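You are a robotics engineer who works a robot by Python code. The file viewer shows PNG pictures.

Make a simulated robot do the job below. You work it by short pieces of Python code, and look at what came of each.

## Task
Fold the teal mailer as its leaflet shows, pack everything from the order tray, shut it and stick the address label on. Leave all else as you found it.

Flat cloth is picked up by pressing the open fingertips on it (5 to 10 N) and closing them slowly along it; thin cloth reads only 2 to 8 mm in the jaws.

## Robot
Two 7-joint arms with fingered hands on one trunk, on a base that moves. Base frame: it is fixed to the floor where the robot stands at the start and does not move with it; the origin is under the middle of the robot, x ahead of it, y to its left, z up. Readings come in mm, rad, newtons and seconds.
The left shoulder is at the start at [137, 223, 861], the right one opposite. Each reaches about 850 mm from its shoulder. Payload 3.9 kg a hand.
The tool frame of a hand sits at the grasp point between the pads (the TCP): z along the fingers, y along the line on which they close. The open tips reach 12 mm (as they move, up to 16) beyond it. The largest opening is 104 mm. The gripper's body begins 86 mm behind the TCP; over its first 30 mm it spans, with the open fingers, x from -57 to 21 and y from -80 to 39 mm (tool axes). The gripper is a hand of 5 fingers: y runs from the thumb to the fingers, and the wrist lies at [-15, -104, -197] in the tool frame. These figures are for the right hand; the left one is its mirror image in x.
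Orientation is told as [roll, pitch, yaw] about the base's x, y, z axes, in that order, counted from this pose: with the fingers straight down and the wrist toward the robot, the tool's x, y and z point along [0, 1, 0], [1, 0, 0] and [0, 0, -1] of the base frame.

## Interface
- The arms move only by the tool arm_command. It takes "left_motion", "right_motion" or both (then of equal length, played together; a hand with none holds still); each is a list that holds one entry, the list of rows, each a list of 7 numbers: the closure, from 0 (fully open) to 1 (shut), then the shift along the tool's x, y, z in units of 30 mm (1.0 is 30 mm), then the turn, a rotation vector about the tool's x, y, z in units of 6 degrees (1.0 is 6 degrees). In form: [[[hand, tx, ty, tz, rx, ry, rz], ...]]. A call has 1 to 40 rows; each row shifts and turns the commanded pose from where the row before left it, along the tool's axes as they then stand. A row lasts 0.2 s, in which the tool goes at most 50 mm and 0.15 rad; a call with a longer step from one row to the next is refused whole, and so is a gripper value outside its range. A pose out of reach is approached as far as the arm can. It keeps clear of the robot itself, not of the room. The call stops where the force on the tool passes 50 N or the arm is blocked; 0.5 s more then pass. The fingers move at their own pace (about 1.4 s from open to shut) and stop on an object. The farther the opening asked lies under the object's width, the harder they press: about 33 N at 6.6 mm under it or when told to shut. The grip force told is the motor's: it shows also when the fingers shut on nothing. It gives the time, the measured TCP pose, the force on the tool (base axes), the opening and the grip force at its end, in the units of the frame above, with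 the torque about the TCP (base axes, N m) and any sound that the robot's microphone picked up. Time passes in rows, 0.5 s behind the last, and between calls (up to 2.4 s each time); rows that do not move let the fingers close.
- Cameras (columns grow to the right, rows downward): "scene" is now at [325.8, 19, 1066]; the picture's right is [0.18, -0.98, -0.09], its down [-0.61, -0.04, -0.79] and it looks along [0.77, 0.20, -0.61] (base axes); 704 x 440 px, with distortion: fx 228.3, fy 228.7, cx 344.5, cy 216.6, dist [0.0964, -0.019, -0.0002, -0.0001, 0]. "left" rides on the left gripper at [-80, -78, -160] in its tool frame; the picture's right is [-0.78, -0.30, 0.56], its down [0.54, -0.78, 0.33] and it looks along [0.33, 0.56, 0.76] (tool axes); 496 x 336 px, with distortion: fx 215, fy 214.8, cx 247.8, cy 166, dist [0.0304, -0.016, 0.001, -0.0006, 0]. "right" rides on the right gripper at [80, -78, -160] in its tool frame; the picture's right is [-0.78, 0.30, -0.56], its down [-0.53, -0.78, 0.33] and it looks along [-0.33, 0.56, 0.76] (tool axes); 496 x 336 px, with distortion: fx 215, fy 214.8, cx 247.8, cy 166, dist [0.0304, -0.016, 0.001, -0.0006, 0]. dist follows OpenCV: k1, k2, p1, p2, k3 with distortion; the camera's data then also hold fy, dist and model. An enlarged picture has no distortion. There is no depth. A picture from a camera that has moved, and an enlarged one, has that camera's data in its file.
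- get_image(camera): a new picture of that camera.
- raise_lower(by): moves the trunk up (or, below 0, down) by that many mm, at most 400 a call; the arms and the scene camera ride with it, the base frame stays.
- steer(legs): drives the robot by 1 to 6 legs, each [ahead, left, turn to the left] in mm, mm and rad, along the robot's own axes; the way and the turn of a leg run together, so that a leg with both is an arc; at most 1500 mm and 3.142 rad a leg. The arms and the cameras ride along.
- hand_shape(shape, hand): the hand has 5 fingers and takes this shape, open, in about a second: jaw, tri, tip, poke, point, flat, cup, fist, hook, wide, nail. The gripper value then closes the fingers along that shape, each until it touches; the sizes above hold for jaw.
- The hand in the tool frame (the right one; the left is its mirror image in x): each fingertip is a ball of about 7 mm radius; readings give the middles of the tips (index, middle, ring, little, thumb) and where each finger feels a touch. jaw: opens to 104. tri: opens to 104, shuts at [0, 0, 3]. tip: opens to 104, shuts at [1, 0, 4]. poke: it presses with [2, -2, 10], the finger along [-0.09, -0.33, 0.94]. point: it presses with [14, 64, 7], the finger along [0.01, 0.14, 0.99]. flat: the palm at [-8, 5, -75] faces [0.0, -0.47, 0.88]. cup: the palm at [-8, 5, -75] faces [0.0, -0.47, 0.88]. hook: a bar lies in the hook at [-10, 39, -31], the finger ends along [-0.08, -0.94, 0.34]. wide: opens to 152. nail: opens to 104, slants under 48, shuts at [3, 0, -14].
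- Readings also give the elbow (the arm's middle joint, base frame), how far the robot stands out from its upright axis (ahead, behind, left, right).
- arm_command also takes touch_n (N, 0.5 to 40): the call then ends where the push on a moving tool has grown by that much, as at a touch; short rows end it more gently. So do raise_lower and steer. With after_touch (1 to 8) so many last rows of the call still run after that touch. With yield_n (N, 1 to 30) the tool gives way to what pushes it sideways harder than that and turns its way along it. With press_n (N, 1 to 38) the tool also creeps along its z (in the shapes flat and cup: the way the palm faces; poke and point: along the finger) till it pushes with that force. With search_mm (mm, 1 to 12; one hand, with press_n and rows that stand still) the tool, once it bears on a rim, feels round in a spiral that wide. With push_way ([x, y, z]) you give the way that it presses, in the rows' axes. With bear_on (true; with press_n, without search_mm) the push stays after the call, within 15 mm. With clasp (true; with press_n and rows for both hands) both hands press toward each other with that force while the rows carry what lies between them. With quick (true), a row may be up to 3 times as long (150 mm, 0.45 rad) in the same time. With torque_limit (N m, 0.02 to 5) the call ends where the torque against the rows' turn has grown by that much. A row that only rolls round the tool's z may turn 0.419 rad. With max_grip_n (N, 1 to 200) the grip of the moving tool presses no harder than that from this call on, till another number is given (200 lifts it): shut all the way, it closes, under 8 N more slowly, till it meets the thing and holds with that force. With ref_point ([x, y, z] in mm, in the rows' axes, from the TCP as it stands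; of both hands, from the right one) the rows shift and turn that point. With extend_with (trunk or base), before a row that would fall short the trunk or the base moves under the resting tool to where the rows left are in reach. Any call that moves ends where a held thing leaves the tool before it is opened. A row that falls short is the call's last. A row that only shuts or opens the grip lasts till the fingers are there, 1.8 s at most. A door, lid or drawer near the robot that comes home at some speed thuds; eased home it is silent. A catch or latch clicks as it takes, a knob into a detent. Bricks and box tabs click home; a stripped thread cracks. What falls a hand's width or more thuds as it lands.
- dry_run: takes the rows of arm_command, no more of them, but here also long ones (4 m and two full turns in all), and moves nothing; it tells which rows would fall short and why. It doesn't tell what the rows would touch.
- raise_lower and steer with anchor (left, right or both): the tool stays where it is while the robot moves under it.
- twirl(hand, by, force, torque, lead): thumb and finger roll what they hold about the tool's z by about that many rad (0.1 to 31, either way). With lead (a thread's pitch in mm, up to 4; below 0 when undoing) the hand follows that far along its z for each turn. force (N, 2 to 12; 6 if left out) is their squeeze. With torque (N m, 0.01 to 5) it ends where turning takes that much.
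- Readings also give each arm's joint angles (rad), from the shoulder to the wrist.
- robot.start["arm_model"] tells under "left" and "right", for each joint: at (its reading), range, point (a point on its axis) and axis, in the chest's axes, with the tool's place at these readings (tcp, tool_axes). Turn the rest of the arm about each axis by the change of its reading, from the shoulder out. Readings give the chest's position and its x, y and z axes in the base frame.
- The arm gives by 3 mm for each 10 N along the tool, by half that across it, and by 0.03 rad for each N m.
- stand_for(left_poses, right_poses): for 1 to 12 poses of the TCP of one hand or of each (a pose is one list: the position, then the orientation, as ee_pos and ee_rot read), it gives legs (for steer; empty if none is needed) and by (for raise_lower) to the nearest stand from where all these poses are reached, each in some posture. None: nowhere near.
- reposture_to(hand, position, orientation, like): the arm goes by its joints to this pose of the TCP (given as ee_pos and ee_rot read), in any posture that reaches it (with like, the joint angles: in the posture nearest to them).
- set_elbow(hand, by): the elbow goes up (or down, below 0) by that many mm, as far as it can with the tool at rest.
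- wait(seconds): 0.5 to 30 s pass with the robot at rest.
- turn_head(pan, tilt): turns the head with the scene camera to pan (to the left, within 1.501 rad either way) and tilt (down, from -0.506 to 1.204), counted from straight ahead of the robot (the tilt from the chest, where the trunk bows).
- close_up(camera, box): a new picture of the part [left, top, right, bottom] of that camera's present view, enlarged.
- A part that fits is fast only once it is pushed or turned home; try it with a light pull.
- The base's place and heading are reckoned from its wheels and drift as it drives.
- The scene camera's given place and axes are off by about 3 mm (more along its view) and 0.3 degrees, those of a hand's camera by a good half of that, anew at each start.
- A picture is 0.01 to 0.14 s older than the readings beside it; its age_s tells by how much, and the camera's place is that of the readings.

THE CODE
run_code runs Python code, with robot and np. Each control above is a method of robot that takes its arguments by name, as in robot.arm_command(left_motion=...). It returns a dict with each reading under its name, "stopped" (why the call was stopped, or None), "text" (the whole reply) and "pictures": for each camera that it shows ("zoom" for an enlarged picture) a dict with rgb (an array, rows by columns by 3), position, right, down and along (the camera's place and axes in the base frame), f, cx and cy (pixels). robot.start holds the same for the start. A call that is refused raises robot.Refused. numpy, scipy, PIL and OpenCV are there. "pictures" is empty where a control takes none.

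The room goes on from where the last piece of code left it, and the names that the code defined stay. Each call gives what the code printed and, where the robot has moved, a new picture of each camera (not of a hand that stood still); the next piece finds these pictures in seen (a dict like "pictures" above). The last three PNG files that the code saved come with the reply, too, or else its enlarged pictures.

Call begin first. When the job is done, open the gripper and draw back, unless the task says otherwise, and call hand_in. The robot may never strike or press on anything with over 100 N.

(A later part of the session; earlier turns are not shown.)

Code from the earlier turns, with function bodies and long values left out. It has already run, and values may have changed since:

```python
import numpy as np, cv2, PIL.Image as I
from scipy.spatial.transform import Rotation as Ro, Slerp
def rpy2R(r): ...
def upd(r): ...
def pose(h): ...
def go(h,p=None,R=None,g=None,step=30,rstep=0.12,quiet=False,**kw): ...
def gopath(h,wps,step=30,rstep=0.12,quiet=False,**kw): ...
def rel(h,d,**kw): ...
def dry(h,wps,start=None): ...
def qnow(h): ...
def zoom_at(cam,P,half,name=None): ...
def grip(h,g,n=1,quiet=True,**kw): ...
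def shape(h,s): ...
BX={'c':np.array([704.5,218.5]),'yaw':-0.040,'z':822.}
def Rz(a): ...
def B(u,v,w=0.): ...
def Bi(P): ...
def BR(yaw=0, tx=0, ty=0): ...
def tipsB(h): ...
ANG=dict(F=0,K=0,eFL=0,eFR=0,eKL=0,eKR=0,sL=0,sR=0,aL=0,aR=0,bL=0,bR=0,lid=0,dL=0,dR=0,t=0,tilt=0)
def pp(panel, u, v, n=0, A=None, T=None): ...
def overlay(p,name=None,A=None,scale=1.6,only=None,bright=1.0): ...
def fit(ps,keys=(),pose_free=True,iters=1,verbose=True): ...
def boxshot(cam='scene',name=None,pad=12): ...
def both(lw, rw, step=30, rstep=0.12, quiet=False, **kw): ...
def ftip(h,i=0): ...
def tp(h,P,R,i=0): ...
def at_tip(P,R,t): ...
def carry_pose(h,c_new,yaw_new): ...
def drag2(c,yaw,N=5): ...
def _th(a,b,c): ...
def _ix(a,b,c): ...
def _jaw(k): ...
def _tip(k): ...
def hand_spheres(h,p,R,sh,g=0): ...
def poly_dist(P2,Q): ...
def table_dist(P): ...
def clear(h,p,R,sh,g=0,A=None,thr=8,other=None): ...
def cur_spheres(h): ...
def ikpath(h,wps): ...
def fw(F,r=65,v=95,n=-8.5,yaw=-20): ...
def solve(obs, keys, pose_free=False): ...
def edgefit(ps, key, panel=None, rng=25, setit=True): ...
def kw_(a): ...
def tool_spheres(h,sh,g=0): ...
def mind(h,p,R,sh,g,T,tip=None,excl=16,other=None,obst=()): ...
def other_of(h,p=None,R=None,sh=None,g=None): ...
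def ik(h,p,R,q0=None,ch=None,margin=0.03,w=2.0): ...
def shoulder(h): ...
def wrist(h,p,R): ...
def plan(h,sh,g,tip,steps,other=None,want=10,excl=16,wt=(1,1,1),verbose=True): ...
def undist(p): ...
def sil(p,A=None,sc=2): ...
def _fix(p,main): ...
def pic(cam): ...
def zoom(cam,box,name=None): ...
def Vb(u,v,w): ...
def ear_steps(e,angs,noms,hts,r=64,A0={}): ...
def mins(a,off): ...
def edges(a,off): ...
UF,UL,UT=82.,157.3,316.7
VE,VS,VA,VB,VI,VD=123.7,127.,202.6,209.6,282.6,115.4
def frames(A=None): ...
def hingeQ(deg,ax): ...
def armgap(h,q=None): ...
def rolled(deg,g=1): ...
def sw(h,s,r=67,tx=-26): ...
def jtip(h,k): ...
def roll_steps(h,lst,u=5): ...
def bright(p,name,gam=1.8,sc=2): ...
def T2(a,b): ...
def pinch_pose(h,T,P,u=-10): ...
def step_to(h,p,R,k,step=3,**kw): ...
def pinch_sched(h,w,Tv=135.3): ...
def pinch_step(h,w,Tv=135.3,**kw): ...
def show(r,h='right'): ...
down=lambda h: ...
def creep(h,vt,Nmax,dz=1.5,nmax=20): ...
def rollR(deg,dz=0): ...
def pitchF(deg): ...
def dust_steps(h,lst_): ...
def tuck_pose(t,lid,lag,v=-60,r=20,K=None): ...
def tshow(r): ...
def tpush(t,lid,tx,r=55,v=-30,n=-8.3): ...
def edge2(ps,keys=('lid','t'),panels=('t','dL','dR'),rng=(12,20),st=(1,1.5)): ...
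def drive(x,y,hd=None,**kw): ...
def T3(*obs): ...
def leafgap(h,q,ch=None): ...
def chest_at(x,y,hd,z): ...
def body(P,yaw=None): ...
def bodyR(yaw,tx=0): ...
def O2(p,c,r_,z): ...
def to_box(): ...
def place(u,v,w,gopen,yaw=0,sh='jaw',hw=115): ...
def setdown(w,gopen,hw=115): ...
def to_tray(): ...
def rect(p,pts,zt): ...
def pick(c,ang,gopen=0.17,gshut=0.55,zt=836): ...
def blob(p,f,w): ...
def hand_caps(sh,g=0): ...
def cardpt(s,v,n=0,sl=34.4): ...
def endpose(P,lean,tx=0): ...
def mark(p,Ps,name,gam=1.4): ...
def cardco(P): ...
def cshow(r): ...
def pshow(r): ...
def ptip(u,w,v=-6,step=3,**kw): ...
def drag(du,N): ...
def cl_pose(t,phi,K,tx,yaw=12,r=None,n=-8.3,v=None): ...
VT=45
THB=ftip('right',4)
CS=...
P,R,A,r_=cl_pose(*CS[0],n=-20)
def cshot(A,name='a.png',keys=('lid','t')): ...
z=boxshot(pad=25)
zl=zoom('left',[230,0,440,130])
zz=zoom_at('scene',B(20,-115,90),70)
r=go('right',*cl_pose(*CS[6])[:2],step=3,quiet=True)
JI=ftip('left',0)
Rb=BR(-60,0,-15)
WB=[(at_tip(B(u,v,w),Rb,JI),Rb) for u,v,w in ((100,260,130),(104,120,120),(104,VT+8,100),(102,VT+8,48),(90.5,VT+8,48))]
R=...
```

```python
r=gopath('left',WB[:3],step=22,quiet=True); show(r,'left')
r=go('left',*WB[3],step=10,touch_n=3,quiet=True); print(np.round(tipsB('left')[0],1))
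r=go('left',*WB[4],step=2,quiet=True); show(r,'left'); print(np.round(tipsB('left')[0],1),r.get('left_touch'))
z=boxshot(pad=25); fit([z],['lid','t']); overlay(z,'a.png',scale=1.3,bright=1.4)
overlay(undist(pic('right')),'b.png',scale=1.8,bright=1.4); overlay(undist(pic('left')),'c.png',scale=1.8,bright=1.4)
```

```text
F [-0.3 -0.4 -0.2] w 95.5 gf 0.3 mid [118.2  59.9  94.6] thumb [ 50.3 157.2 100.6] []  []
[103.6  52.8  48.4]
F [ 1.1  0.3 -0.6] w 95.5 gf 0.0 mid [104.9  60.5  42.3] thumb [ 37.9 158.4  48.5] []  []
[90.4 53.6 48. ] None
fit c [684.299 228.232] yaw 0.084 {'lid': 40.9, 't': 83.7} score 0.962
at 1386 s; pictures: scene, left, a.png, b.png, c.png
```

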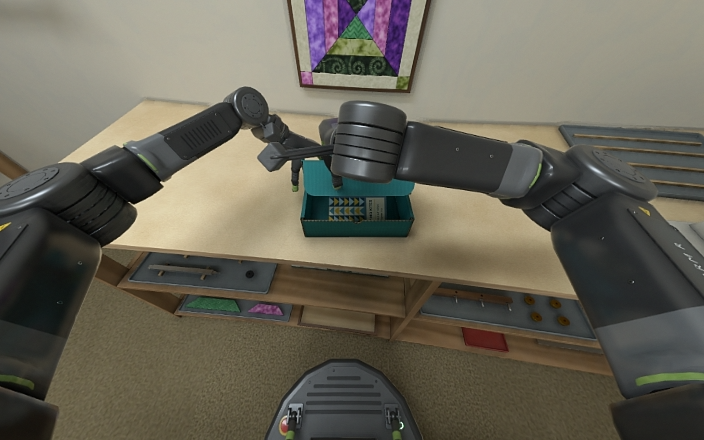

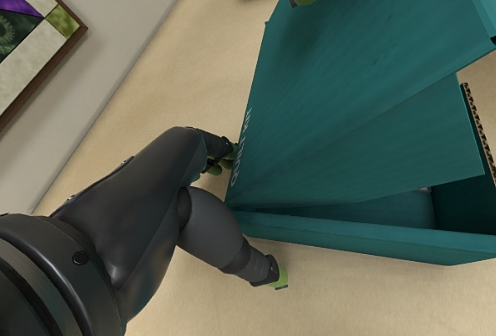

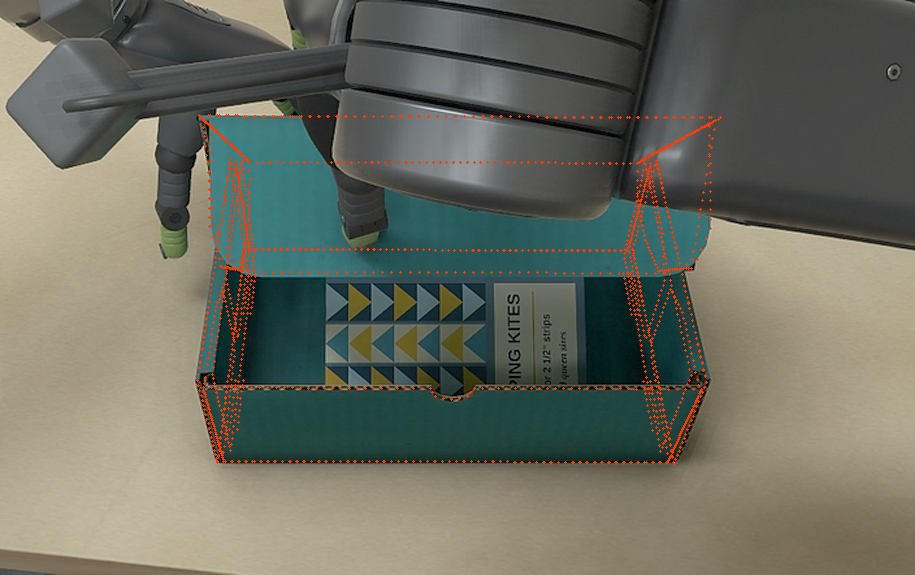

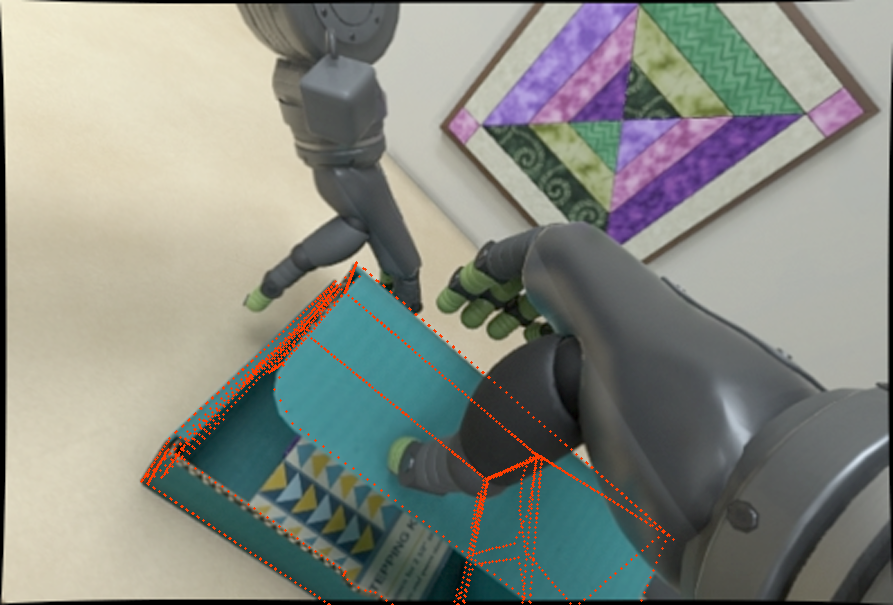

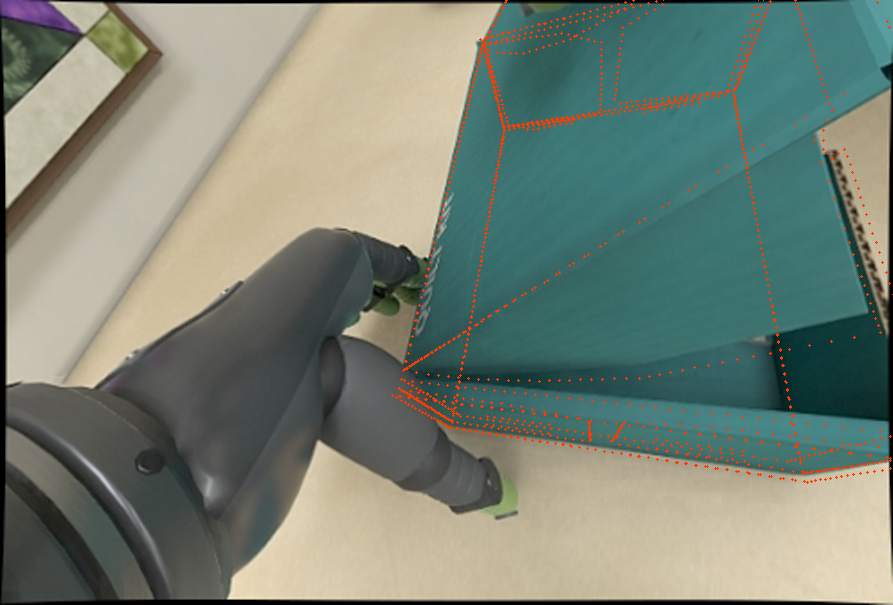

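```python
for c_ in CS[7:9]:
    r=go('right',*cl_pose(*c_)[:2],step=2.5,quiet=True); show(r); print('  left',np.round(tipsB('left')[0],1),np.round(Rz(-BX['yaw'])@r['left_contact_force'],1),r.get('left_touch'))
ANG.update(cl_pose(*CS[8])[2])
zs=zoom_at('scene',B(-80,0,70),130); zr=zoom('right',[70,170,300,336])
bright(zs,'a.png',1.4,2); bright(zr,'b.png',1.4,2)
```

```text
F [-2.1 -0.4  2. ] w 65.6 gf 0.0 mid [  4.   48.9 169.7] thumb [-74.2  43.4 142.5] [4]  []
  left [91.1 52.8 47.2] [-0.7 -0.3  0.3] [[-13.1, 48.6, -14.3], None, None, None, None]
F [-2.7 -0.5  1.8] w 67.3 gf 0.0 mid [ -0.4  50.1 151.7] thumb [-79.2  46.4 120.6] [4]  []
  left [88.3 58.5 45.6] [ 2.8 -0.8  1.4] [[-10.0, 48.8, 5.7], None, None, None, None]
at 1395 s; pictures: scene, right, a.png, b.png
```

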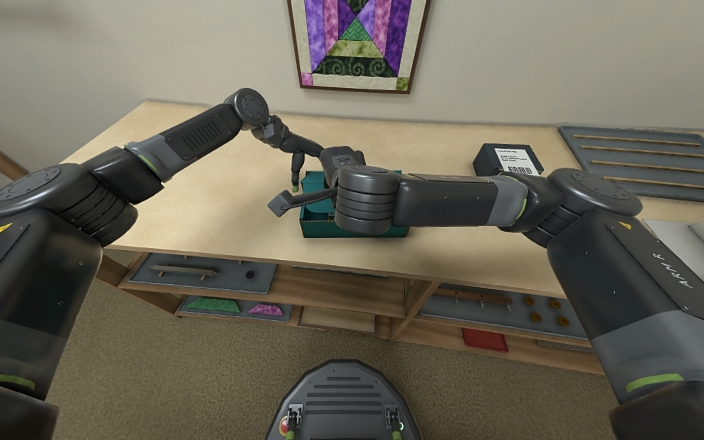

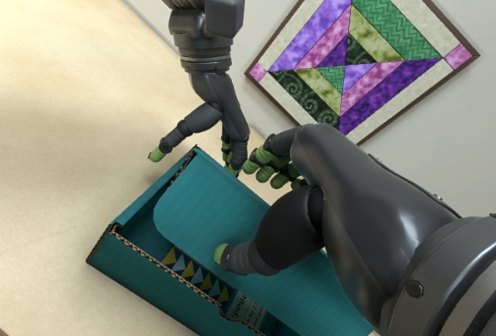

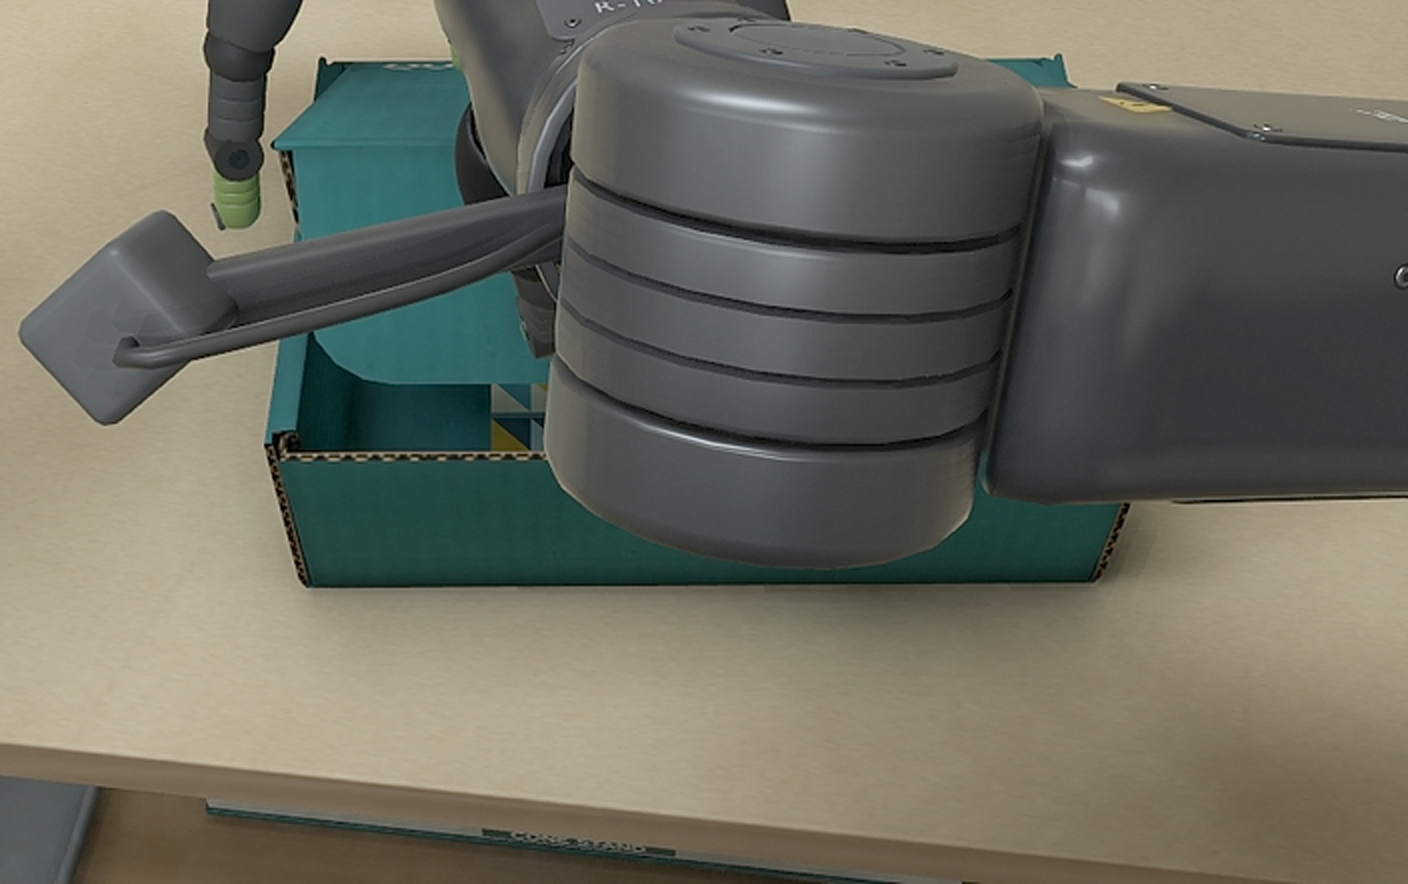

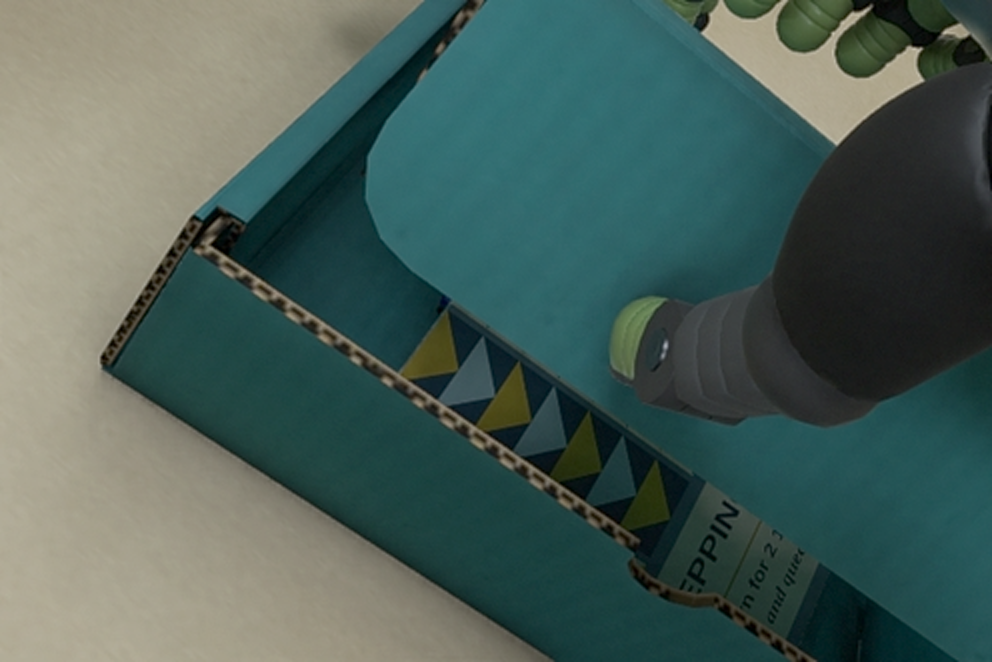

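```python
h=lambda c:(c+0.5)/2-0.5
obs=[(zs,h(375),h(382),'t',386,90),(zr,h(412),h(268),'t',386,90),(zs,h(274),h(148),'lid',UT,VD),(zs,h(281),h(457),'F',-157.5,VE),(zr,h(197),h(247),'F',-157.5,VE),
     (zs,h(305),h(585),'floor',-UF-1,VS),(zs,h(1097),h(581),'floor',-UF-1,-VS),(zr,h(103),h(367),'floor',-UF-1,VS),(zs,h(322),h(59),'K',UL,VE),(zs,h(1060),h(57),'K',UL,-VE)]
c0,y0=BX['c'].copy(),BX['yaw']
solve(obs,['lid','t','F','K'],pose_free=True)
print('tip',Bi(pp('t',386,0,0)),'wall',Bi(pp('F',-157.5,20,0)),'hinge',Bi(pp('K',UL,0,0)),'thumb',tipsB('right')[4])
print('tri tip',Bi(T3((zs,375,382),(zr,412,268))[0]),'tri wall',Bi(T3((zs,281,457),(zr,197,247))[0]))
```

```text
c [685.148 230.907] yaw 0.0938 {'lid': 56.4, 't': 95.8, 'F': 85.6, 'K': 90.1} res [3.9 1.5 1.6 0.6 0.6 0.2 1.1 0.5 3.7 3.9]
tip [-83.192   0.    101.022] wall [-87.831  20.     74.275] hinge [81.877  0.    74.3  ] thumb [-79.827  44.596 120.577]
tri tip [-96.492  90.53  120.   ] tri wall [-89.238 122.792  76.4  ]
at 1395 s; pictures: none, as the robot has not moved
```

```python
def cgo(t,phi,tx,r_=48.5):
    P,R,A,_=cl_pose(t,phi,90.1,tx,r=r_,n=-6.3); P=P+R@(THB-ftip('right',4))
    r=go('right',P,R,step=2,quiet=True); show(r); print('  left',np.round(tipsB('left')[0],1),np.round(Rz(-BX['yaw'])@r['left_contact_force'],1),'want',np.round(Bi(cl_pose(t,phi,90.1,tx,r=r_,n=-6.3)[0]+R@THB),1))
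    ANG.update(A); return r
r=cgo(103,58,-23); r=cgo(103,63.5,-24)
zs=zoom_at('scene',B(-80,0,70),130); zr=zoom('right',[70,170,300,336])
overlay(zs,'a.png',scale=2,bright=1.4,only=['t','F','lid','K']); overlay(zr,'b.png',scale=2,bright=1.4,only=['t','F','lid'])
```

```text
F [-3.5  0.1  0.6] w 67.5 gf 0.0 mid [  3.3  48.8 145.8] thumb [-75.4  43.7 114.1] [4]  []
  left [85.8 55.8 44.3] [3.5 0.5 0.2] want [-75.1  45.  115. ]
F [-3.2 -0.8  1. ] w 67.2 gf 0.1 mid [  1.1  50.4 132.6] thumb [-75.   44.9 101.3] [4]  []
  left [85.3 54.3 44.7] [1.9 1.4 0. ] want [-78.2  45.   99.7]
at 1404 s; pictures: scene, right, a.png, b.png
```

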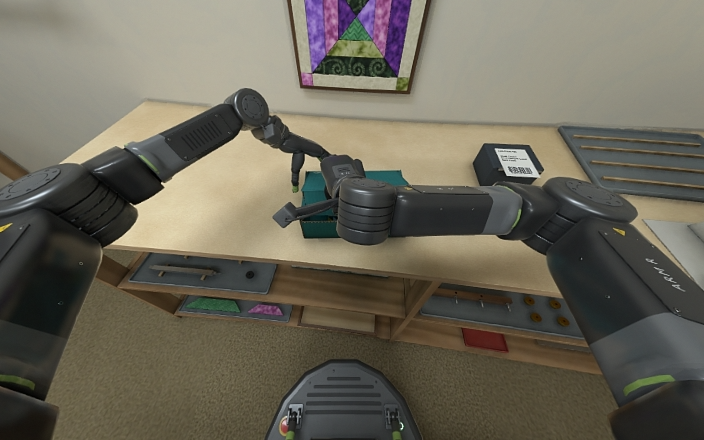

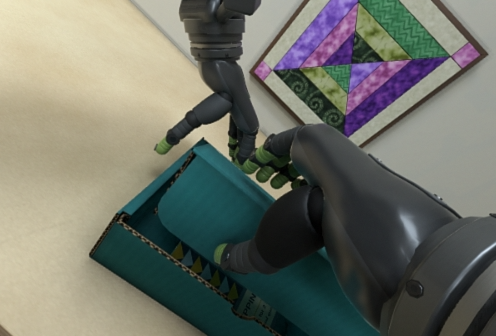

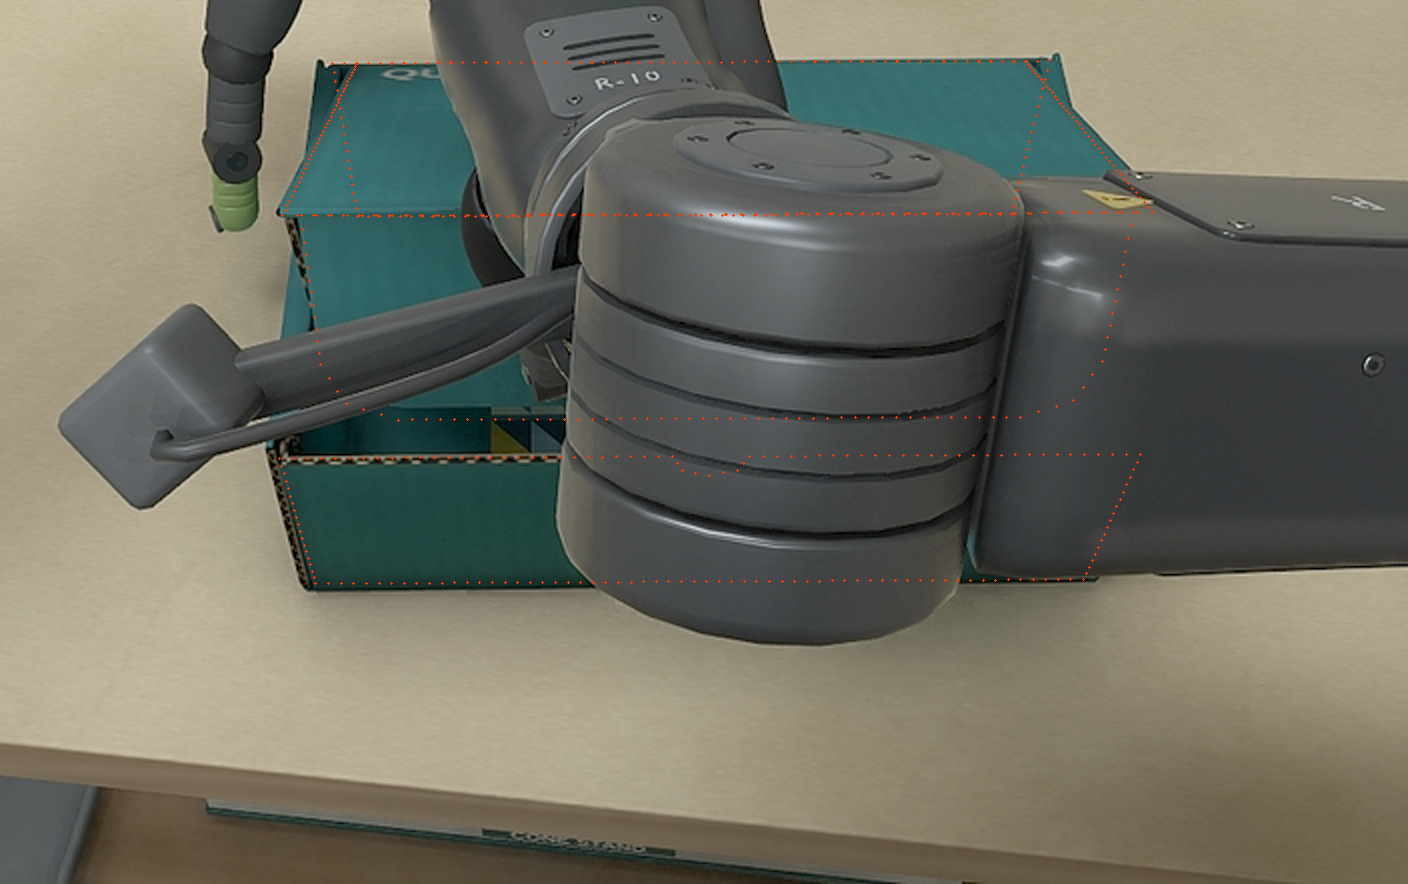

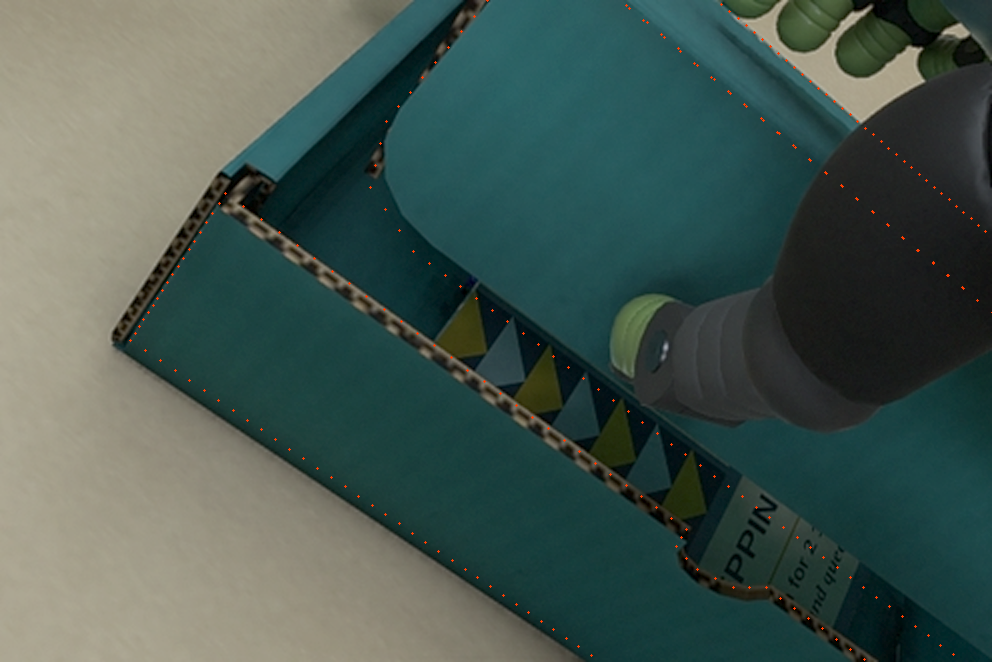

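```python
r=cgo(102,67,-24); r=cgo(100.5,70,-24)
zr=zoom('right',[70,170,300,336]); bright(zr,'a.png',1.4,1.6)
p,R=pose('right')
# back the thumb off by pitching about the fingers, which stay over the lid
r=go('right',p+Vb(-7,0,1.5),R,step=1.5,quiet=True); show(r)
r=go('right',p+Vb(-14,0,2.5),R,step=1.5,quiet=True); show(r)
zr=zoom('right',[70,150,330,336]); bright(zr,'b.png',1.4,1.6)
zs=zoom_at('scene',B(-60,0,70),140); bright(zs,'c.png',1.4,1.5)
```

```text
F [-0.3 -0.7  1. ] w 67.9 gf 0.0 mid [ -6.1  48.8 123. ] thumb [-83.7  44.5  89.8] [0, 4]  []
  left [85.5 55.4 44.5] [1.3 0.1 0.2] want [-80.3  45.   90.2]
F [-1.7 -1.1  1.5] w 69.7 gf 5.2 mid [ -3.8  51.3 115. ] thumb [-81.6  47.5  81.4] [0, 1, 4]  []
  left [85.8 55.5 44.8] [1.4 1.1 0. ] want [-82.1  45.   82. ]
F [ 0.3 -0.   1.5] w 66.9 gf 1.1 mid [-10.4  49.9 115.6] thumb [-86.5  44.5  83.4] [0, 1, 2, 4]  []
F [ 0.1 -0.1  1.7] w 68.6 gf 0.1 mid [-18.8  53.4 118.5] thumb [-95.8  47.8  85.4] [0]  []
at 1417 s; pictures: scene, right, a.png, b.png, c.png
```

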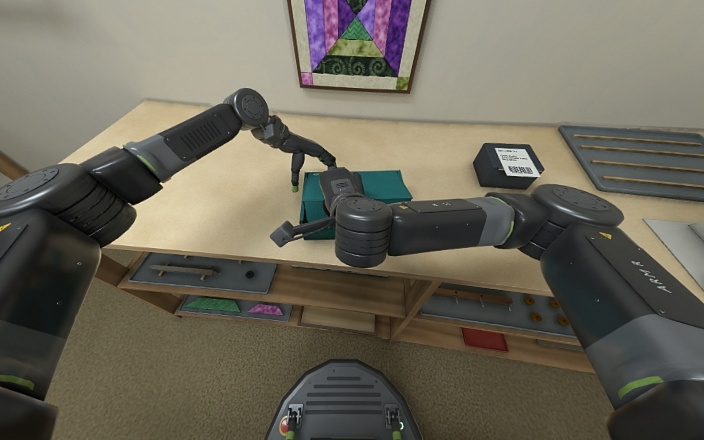

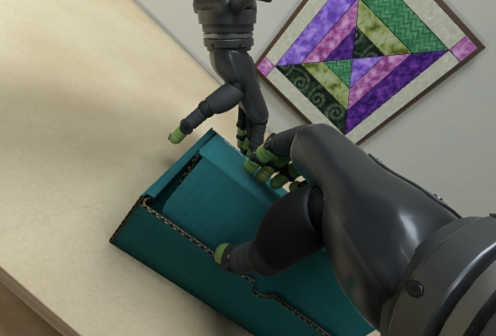

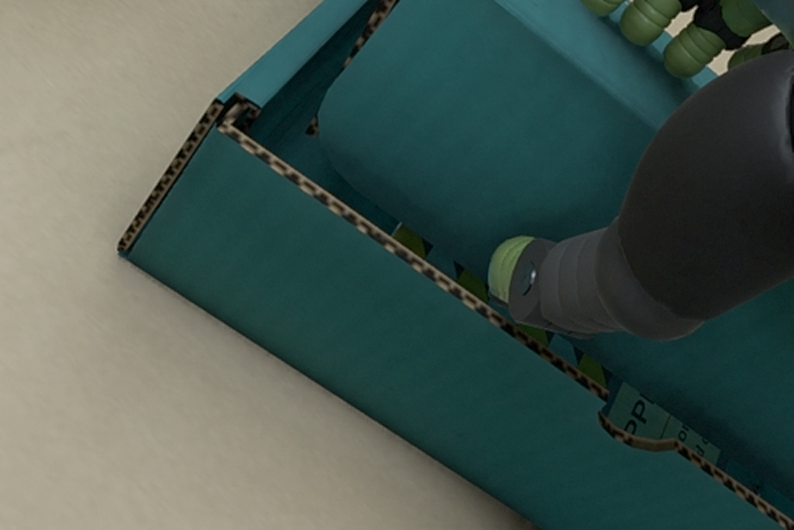

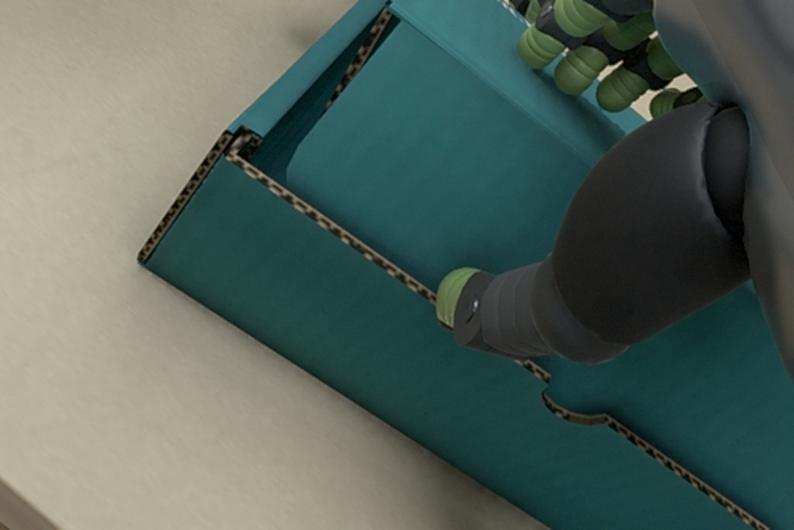

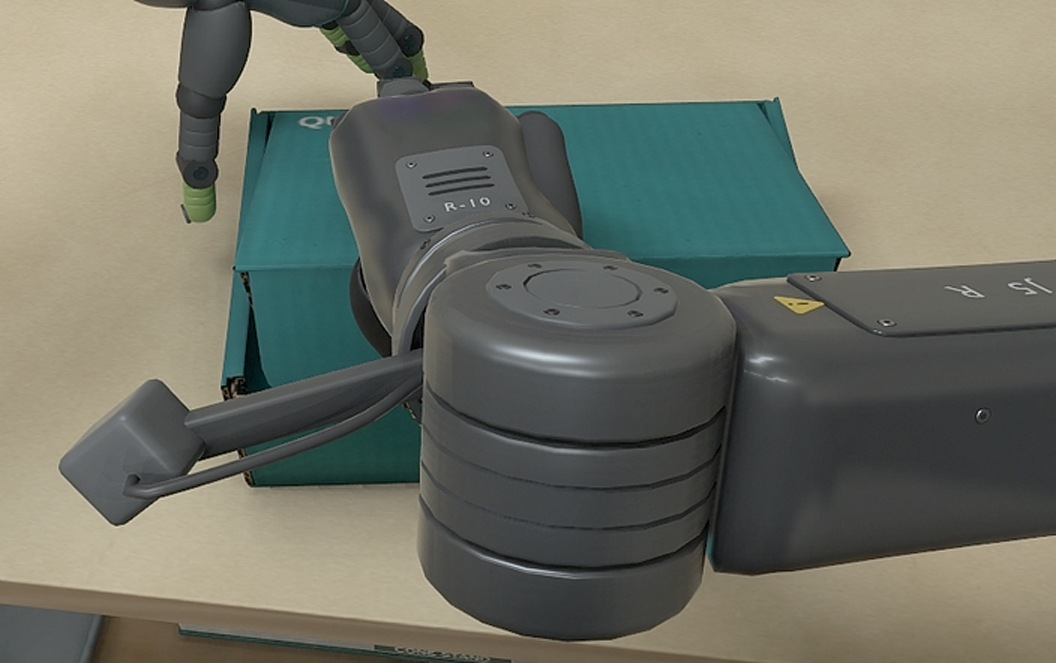

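```python
p,R=pose('right')
r=go('right',p+Vb(-20,-5,0),R,step=3,quiet=True); show(r)
for dw in (-10,-19,-26,-31,-34,-36):
    r=go('right',p+Vb(-24,-8,dw),R,step=2,quiet=True); show(r); print(np.round(tipsB('right')[0],1))
    if r['right_contact_force'][2]>9 or tipsB('right')[:2,2].min()<83: break
zr=zoom('right',[70,120,350,336]); bright(zr,'b.png',1.4,1.6)
zs=zoom_at('scene',B(-20,0,70),150); bright(zs,'c.png',1.4,1.5)
```

```text
F [ 1.3 -0.   1.6] w 67.3 gf 0.2 mid [-37.7  47.6 117.9] thumb [-114.7   42.    84.6] [0, 1]  []
F [1.2 0.7 1.7] w 68.2 gf 0.1 mid [-44.2  46.1 108.8] thumb [-121.2   40.4   75.7] [0, 1]  []
[-48.1  62.1 108.3]
F [ 0.1 -0.9  1.4] w 68.2 gf 0.0 mid [-43.3  46.5  98.9] thumb [-120.    40.6   66.9] [0, 1]  []
[-47.   62.2  99.7]
F [-1.2  0.2  1.9] w 67.6 gf 0.0 mid [-43.   44.8  89.9] thumb [-120.4   40.2   58.2] [1]  []
[-47.2  61.9  90.3]
F [0.1 0.8 1.8] w 67.9 gf 0.1 mid [-42.7  42.8  88. ] thumb [-120.1   38.    56.2] [1]  []
[-46.9  59.9  88.3]
F [-0.3 -1.6  2.3] w 67.4 gf 0.0 mid [-40.6  45.5  83.6] thumb [-117.9   41.3   50.8] [1]  []
[-45.   62.6  83.9]
F [-0.2 -1.4  3.9] w 69.0 gf 0.1 mid [-42.4  44.3  82.8] thumb [-119.9   38.8   50.4] [1]  []
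[-46.9  60.3  83.2]
at 1435 s; pictures: scene, right, b.png, c.png
```

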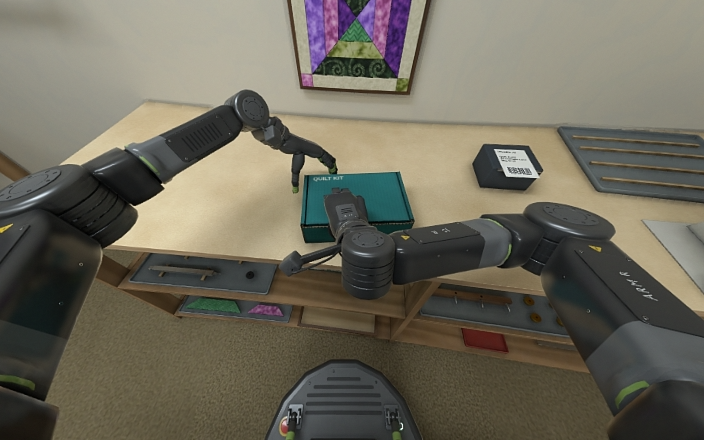

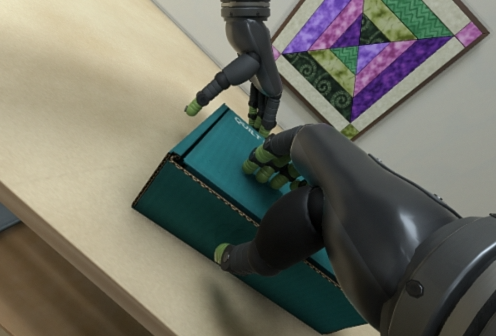

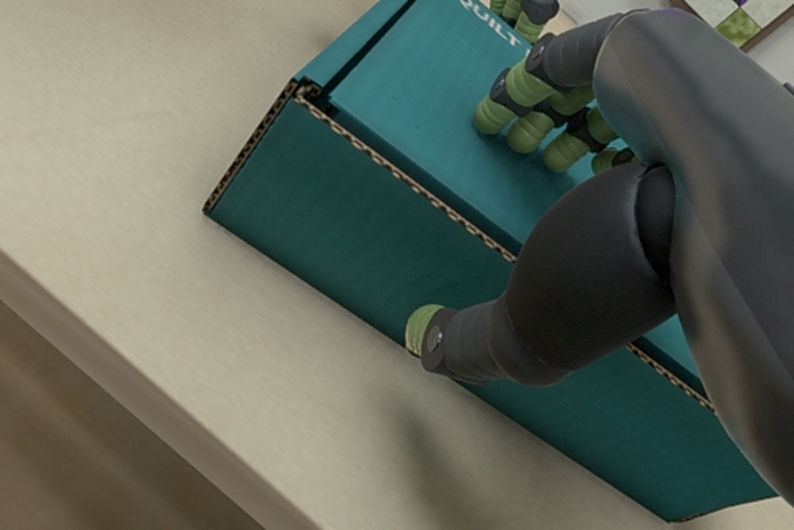

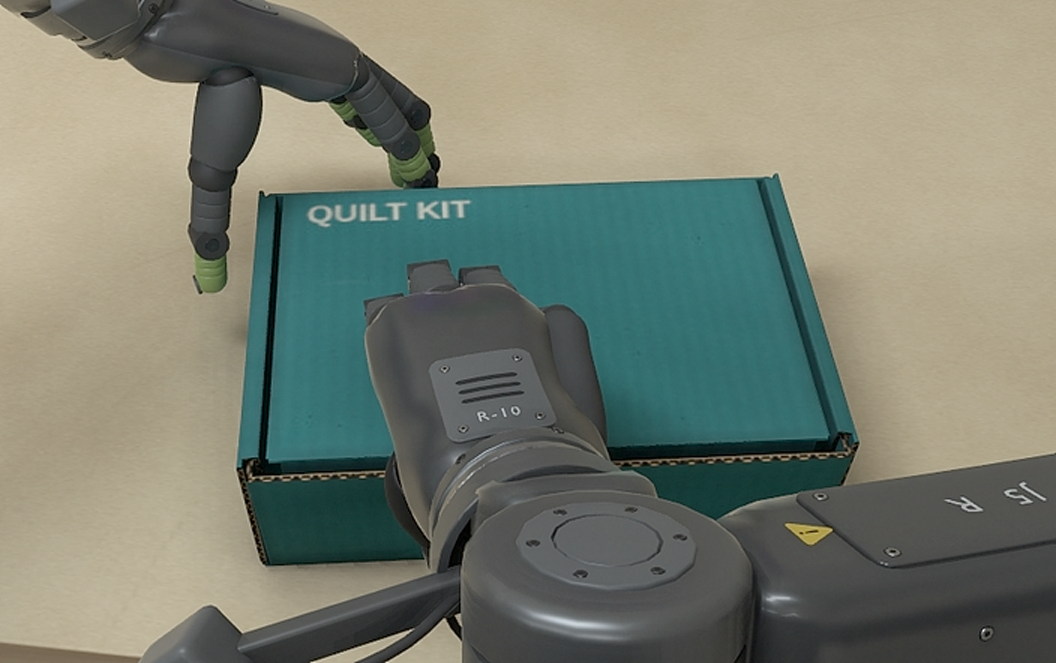

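```python
r=rel('right',[0,0,-2],step=1,quiet=True); show(r); print([l for l in r['text'].split('\n') if 'heard' in l])
r=rel('right',[0,0,12],step=2,quiet=True); show(r)
r=rel('right',Vb(-5,-10,70),step=15,quiet=True)
r=rel('left',Vb(12,0,0),step=6,quiet=True); r=rel('left',Vb(0,0,80),step=15,quiet=True)
r=both([(B(-10,260,110),BR(-85,-15))],[(B(-30,-230,150),BR(70,-15))],step=25,quiet=True)
r=upd(robot.wait(seconds=3))
ANG.update(lid=88,K=90,t=88,dL=97,dR=92)
z=boxshot(pad=20); zl=zoom_at('left',B(0,0,50),150); zr=zoom_at('right',B(0,0,50),150)
fit([z,zl,zr],['lid'])
bright(z,'a.png',1.4,1.5); bright(zl,'b.png',1.4,2); bright(zr,'c.png',1.4,2)
```

```text
F [-0.3  1.7  7.2] w 67.4 gf 0.2 mid [-44.5  45.9  82.7] thumb [-120.1   40.4   50. ] [1]  []
[]
F [-0.3  0.1  0.4] w 67.4 gf 0.1 mid [-43.6  44.4  90.4] thumb [-119.6   38.9   58.7] []  []
fit c [676.751 229.634] yaw 0.1373 {'lid': 90.9} score 0.978
at 1455 s; pictures: scene, right, left, a.png, b.png, c.png
```

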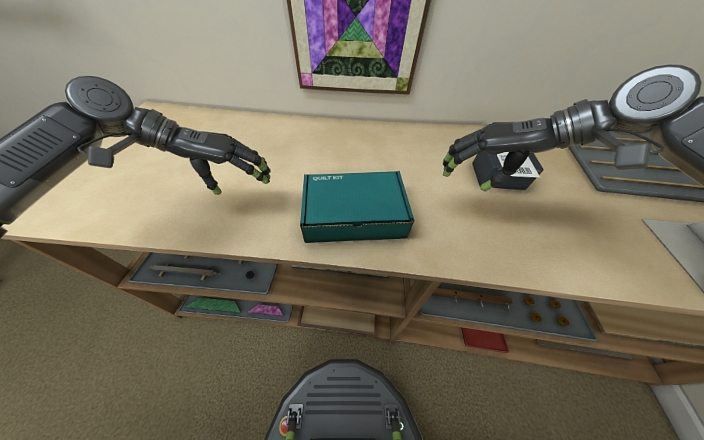

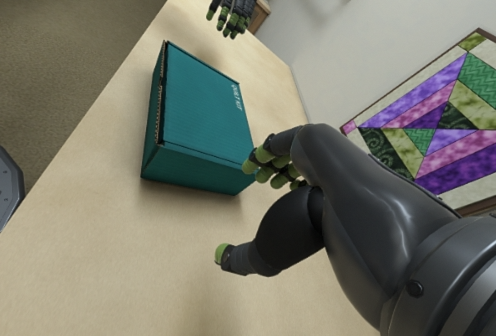

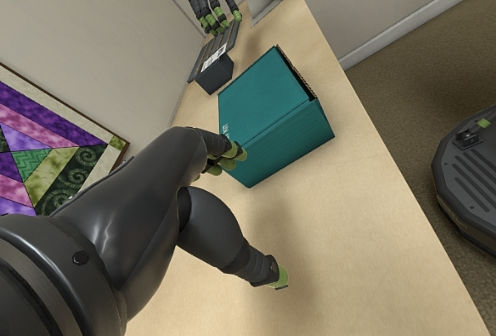

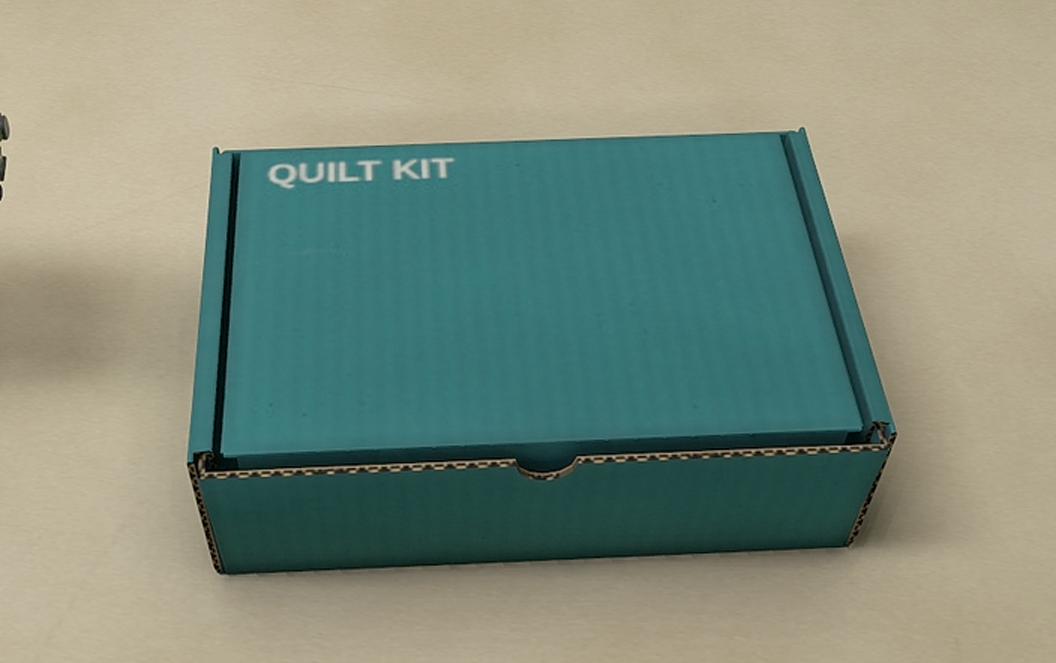

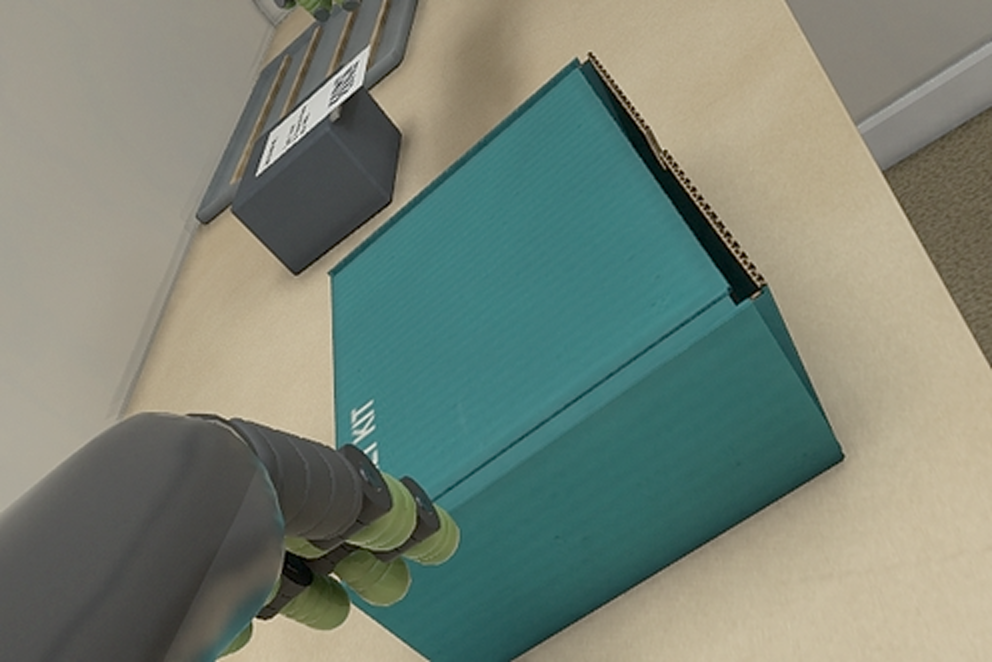

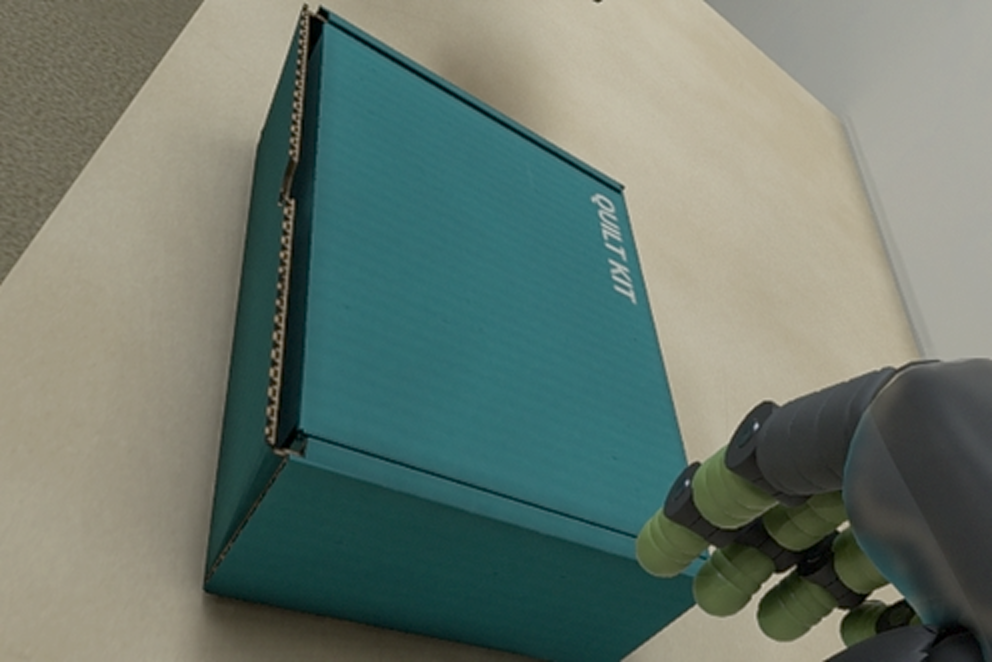

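```python
BOX1=(BX['c'].copy(),BX['yaw'])
r=both([(body((430,420,1020)),bodyR(-1.2,-15))],[(body((430,-260,1060)),bodyR(0.9,-15))],step=25,quiet=True)
r=drive(175,20,0.0)
r=upd(robot.turn_head(pan=-0.3,tilt=0.75))
zs=zoom_at('scene',[870,-190,880],100); bright(zs,'a.png',1.4,2)
Rv=rpy2R([0,0,1.4])@Ro.from_euler('x',-25,degrees=True).as_matrix()
r=go('right',[800,-300,990],Rv,step=25,quiet=True); print(r['right_elbow'],leafgap('right',qnow('right')))
zr=zoom_at('right',[870,-190,880],100); bright(zr,'b.png',1.4,2); print(zr['position'])
```

```text
base [178.3, 14.7, 0.006] None
[501.0, -378.4, 1100.7] (-11.033968085090947, array([ 496.489, -373.854, 1101.114]))
[ 697.7 -423.5 1104.4]
at 1471 s; pictures: scene, right, left, a.png, b.png
```

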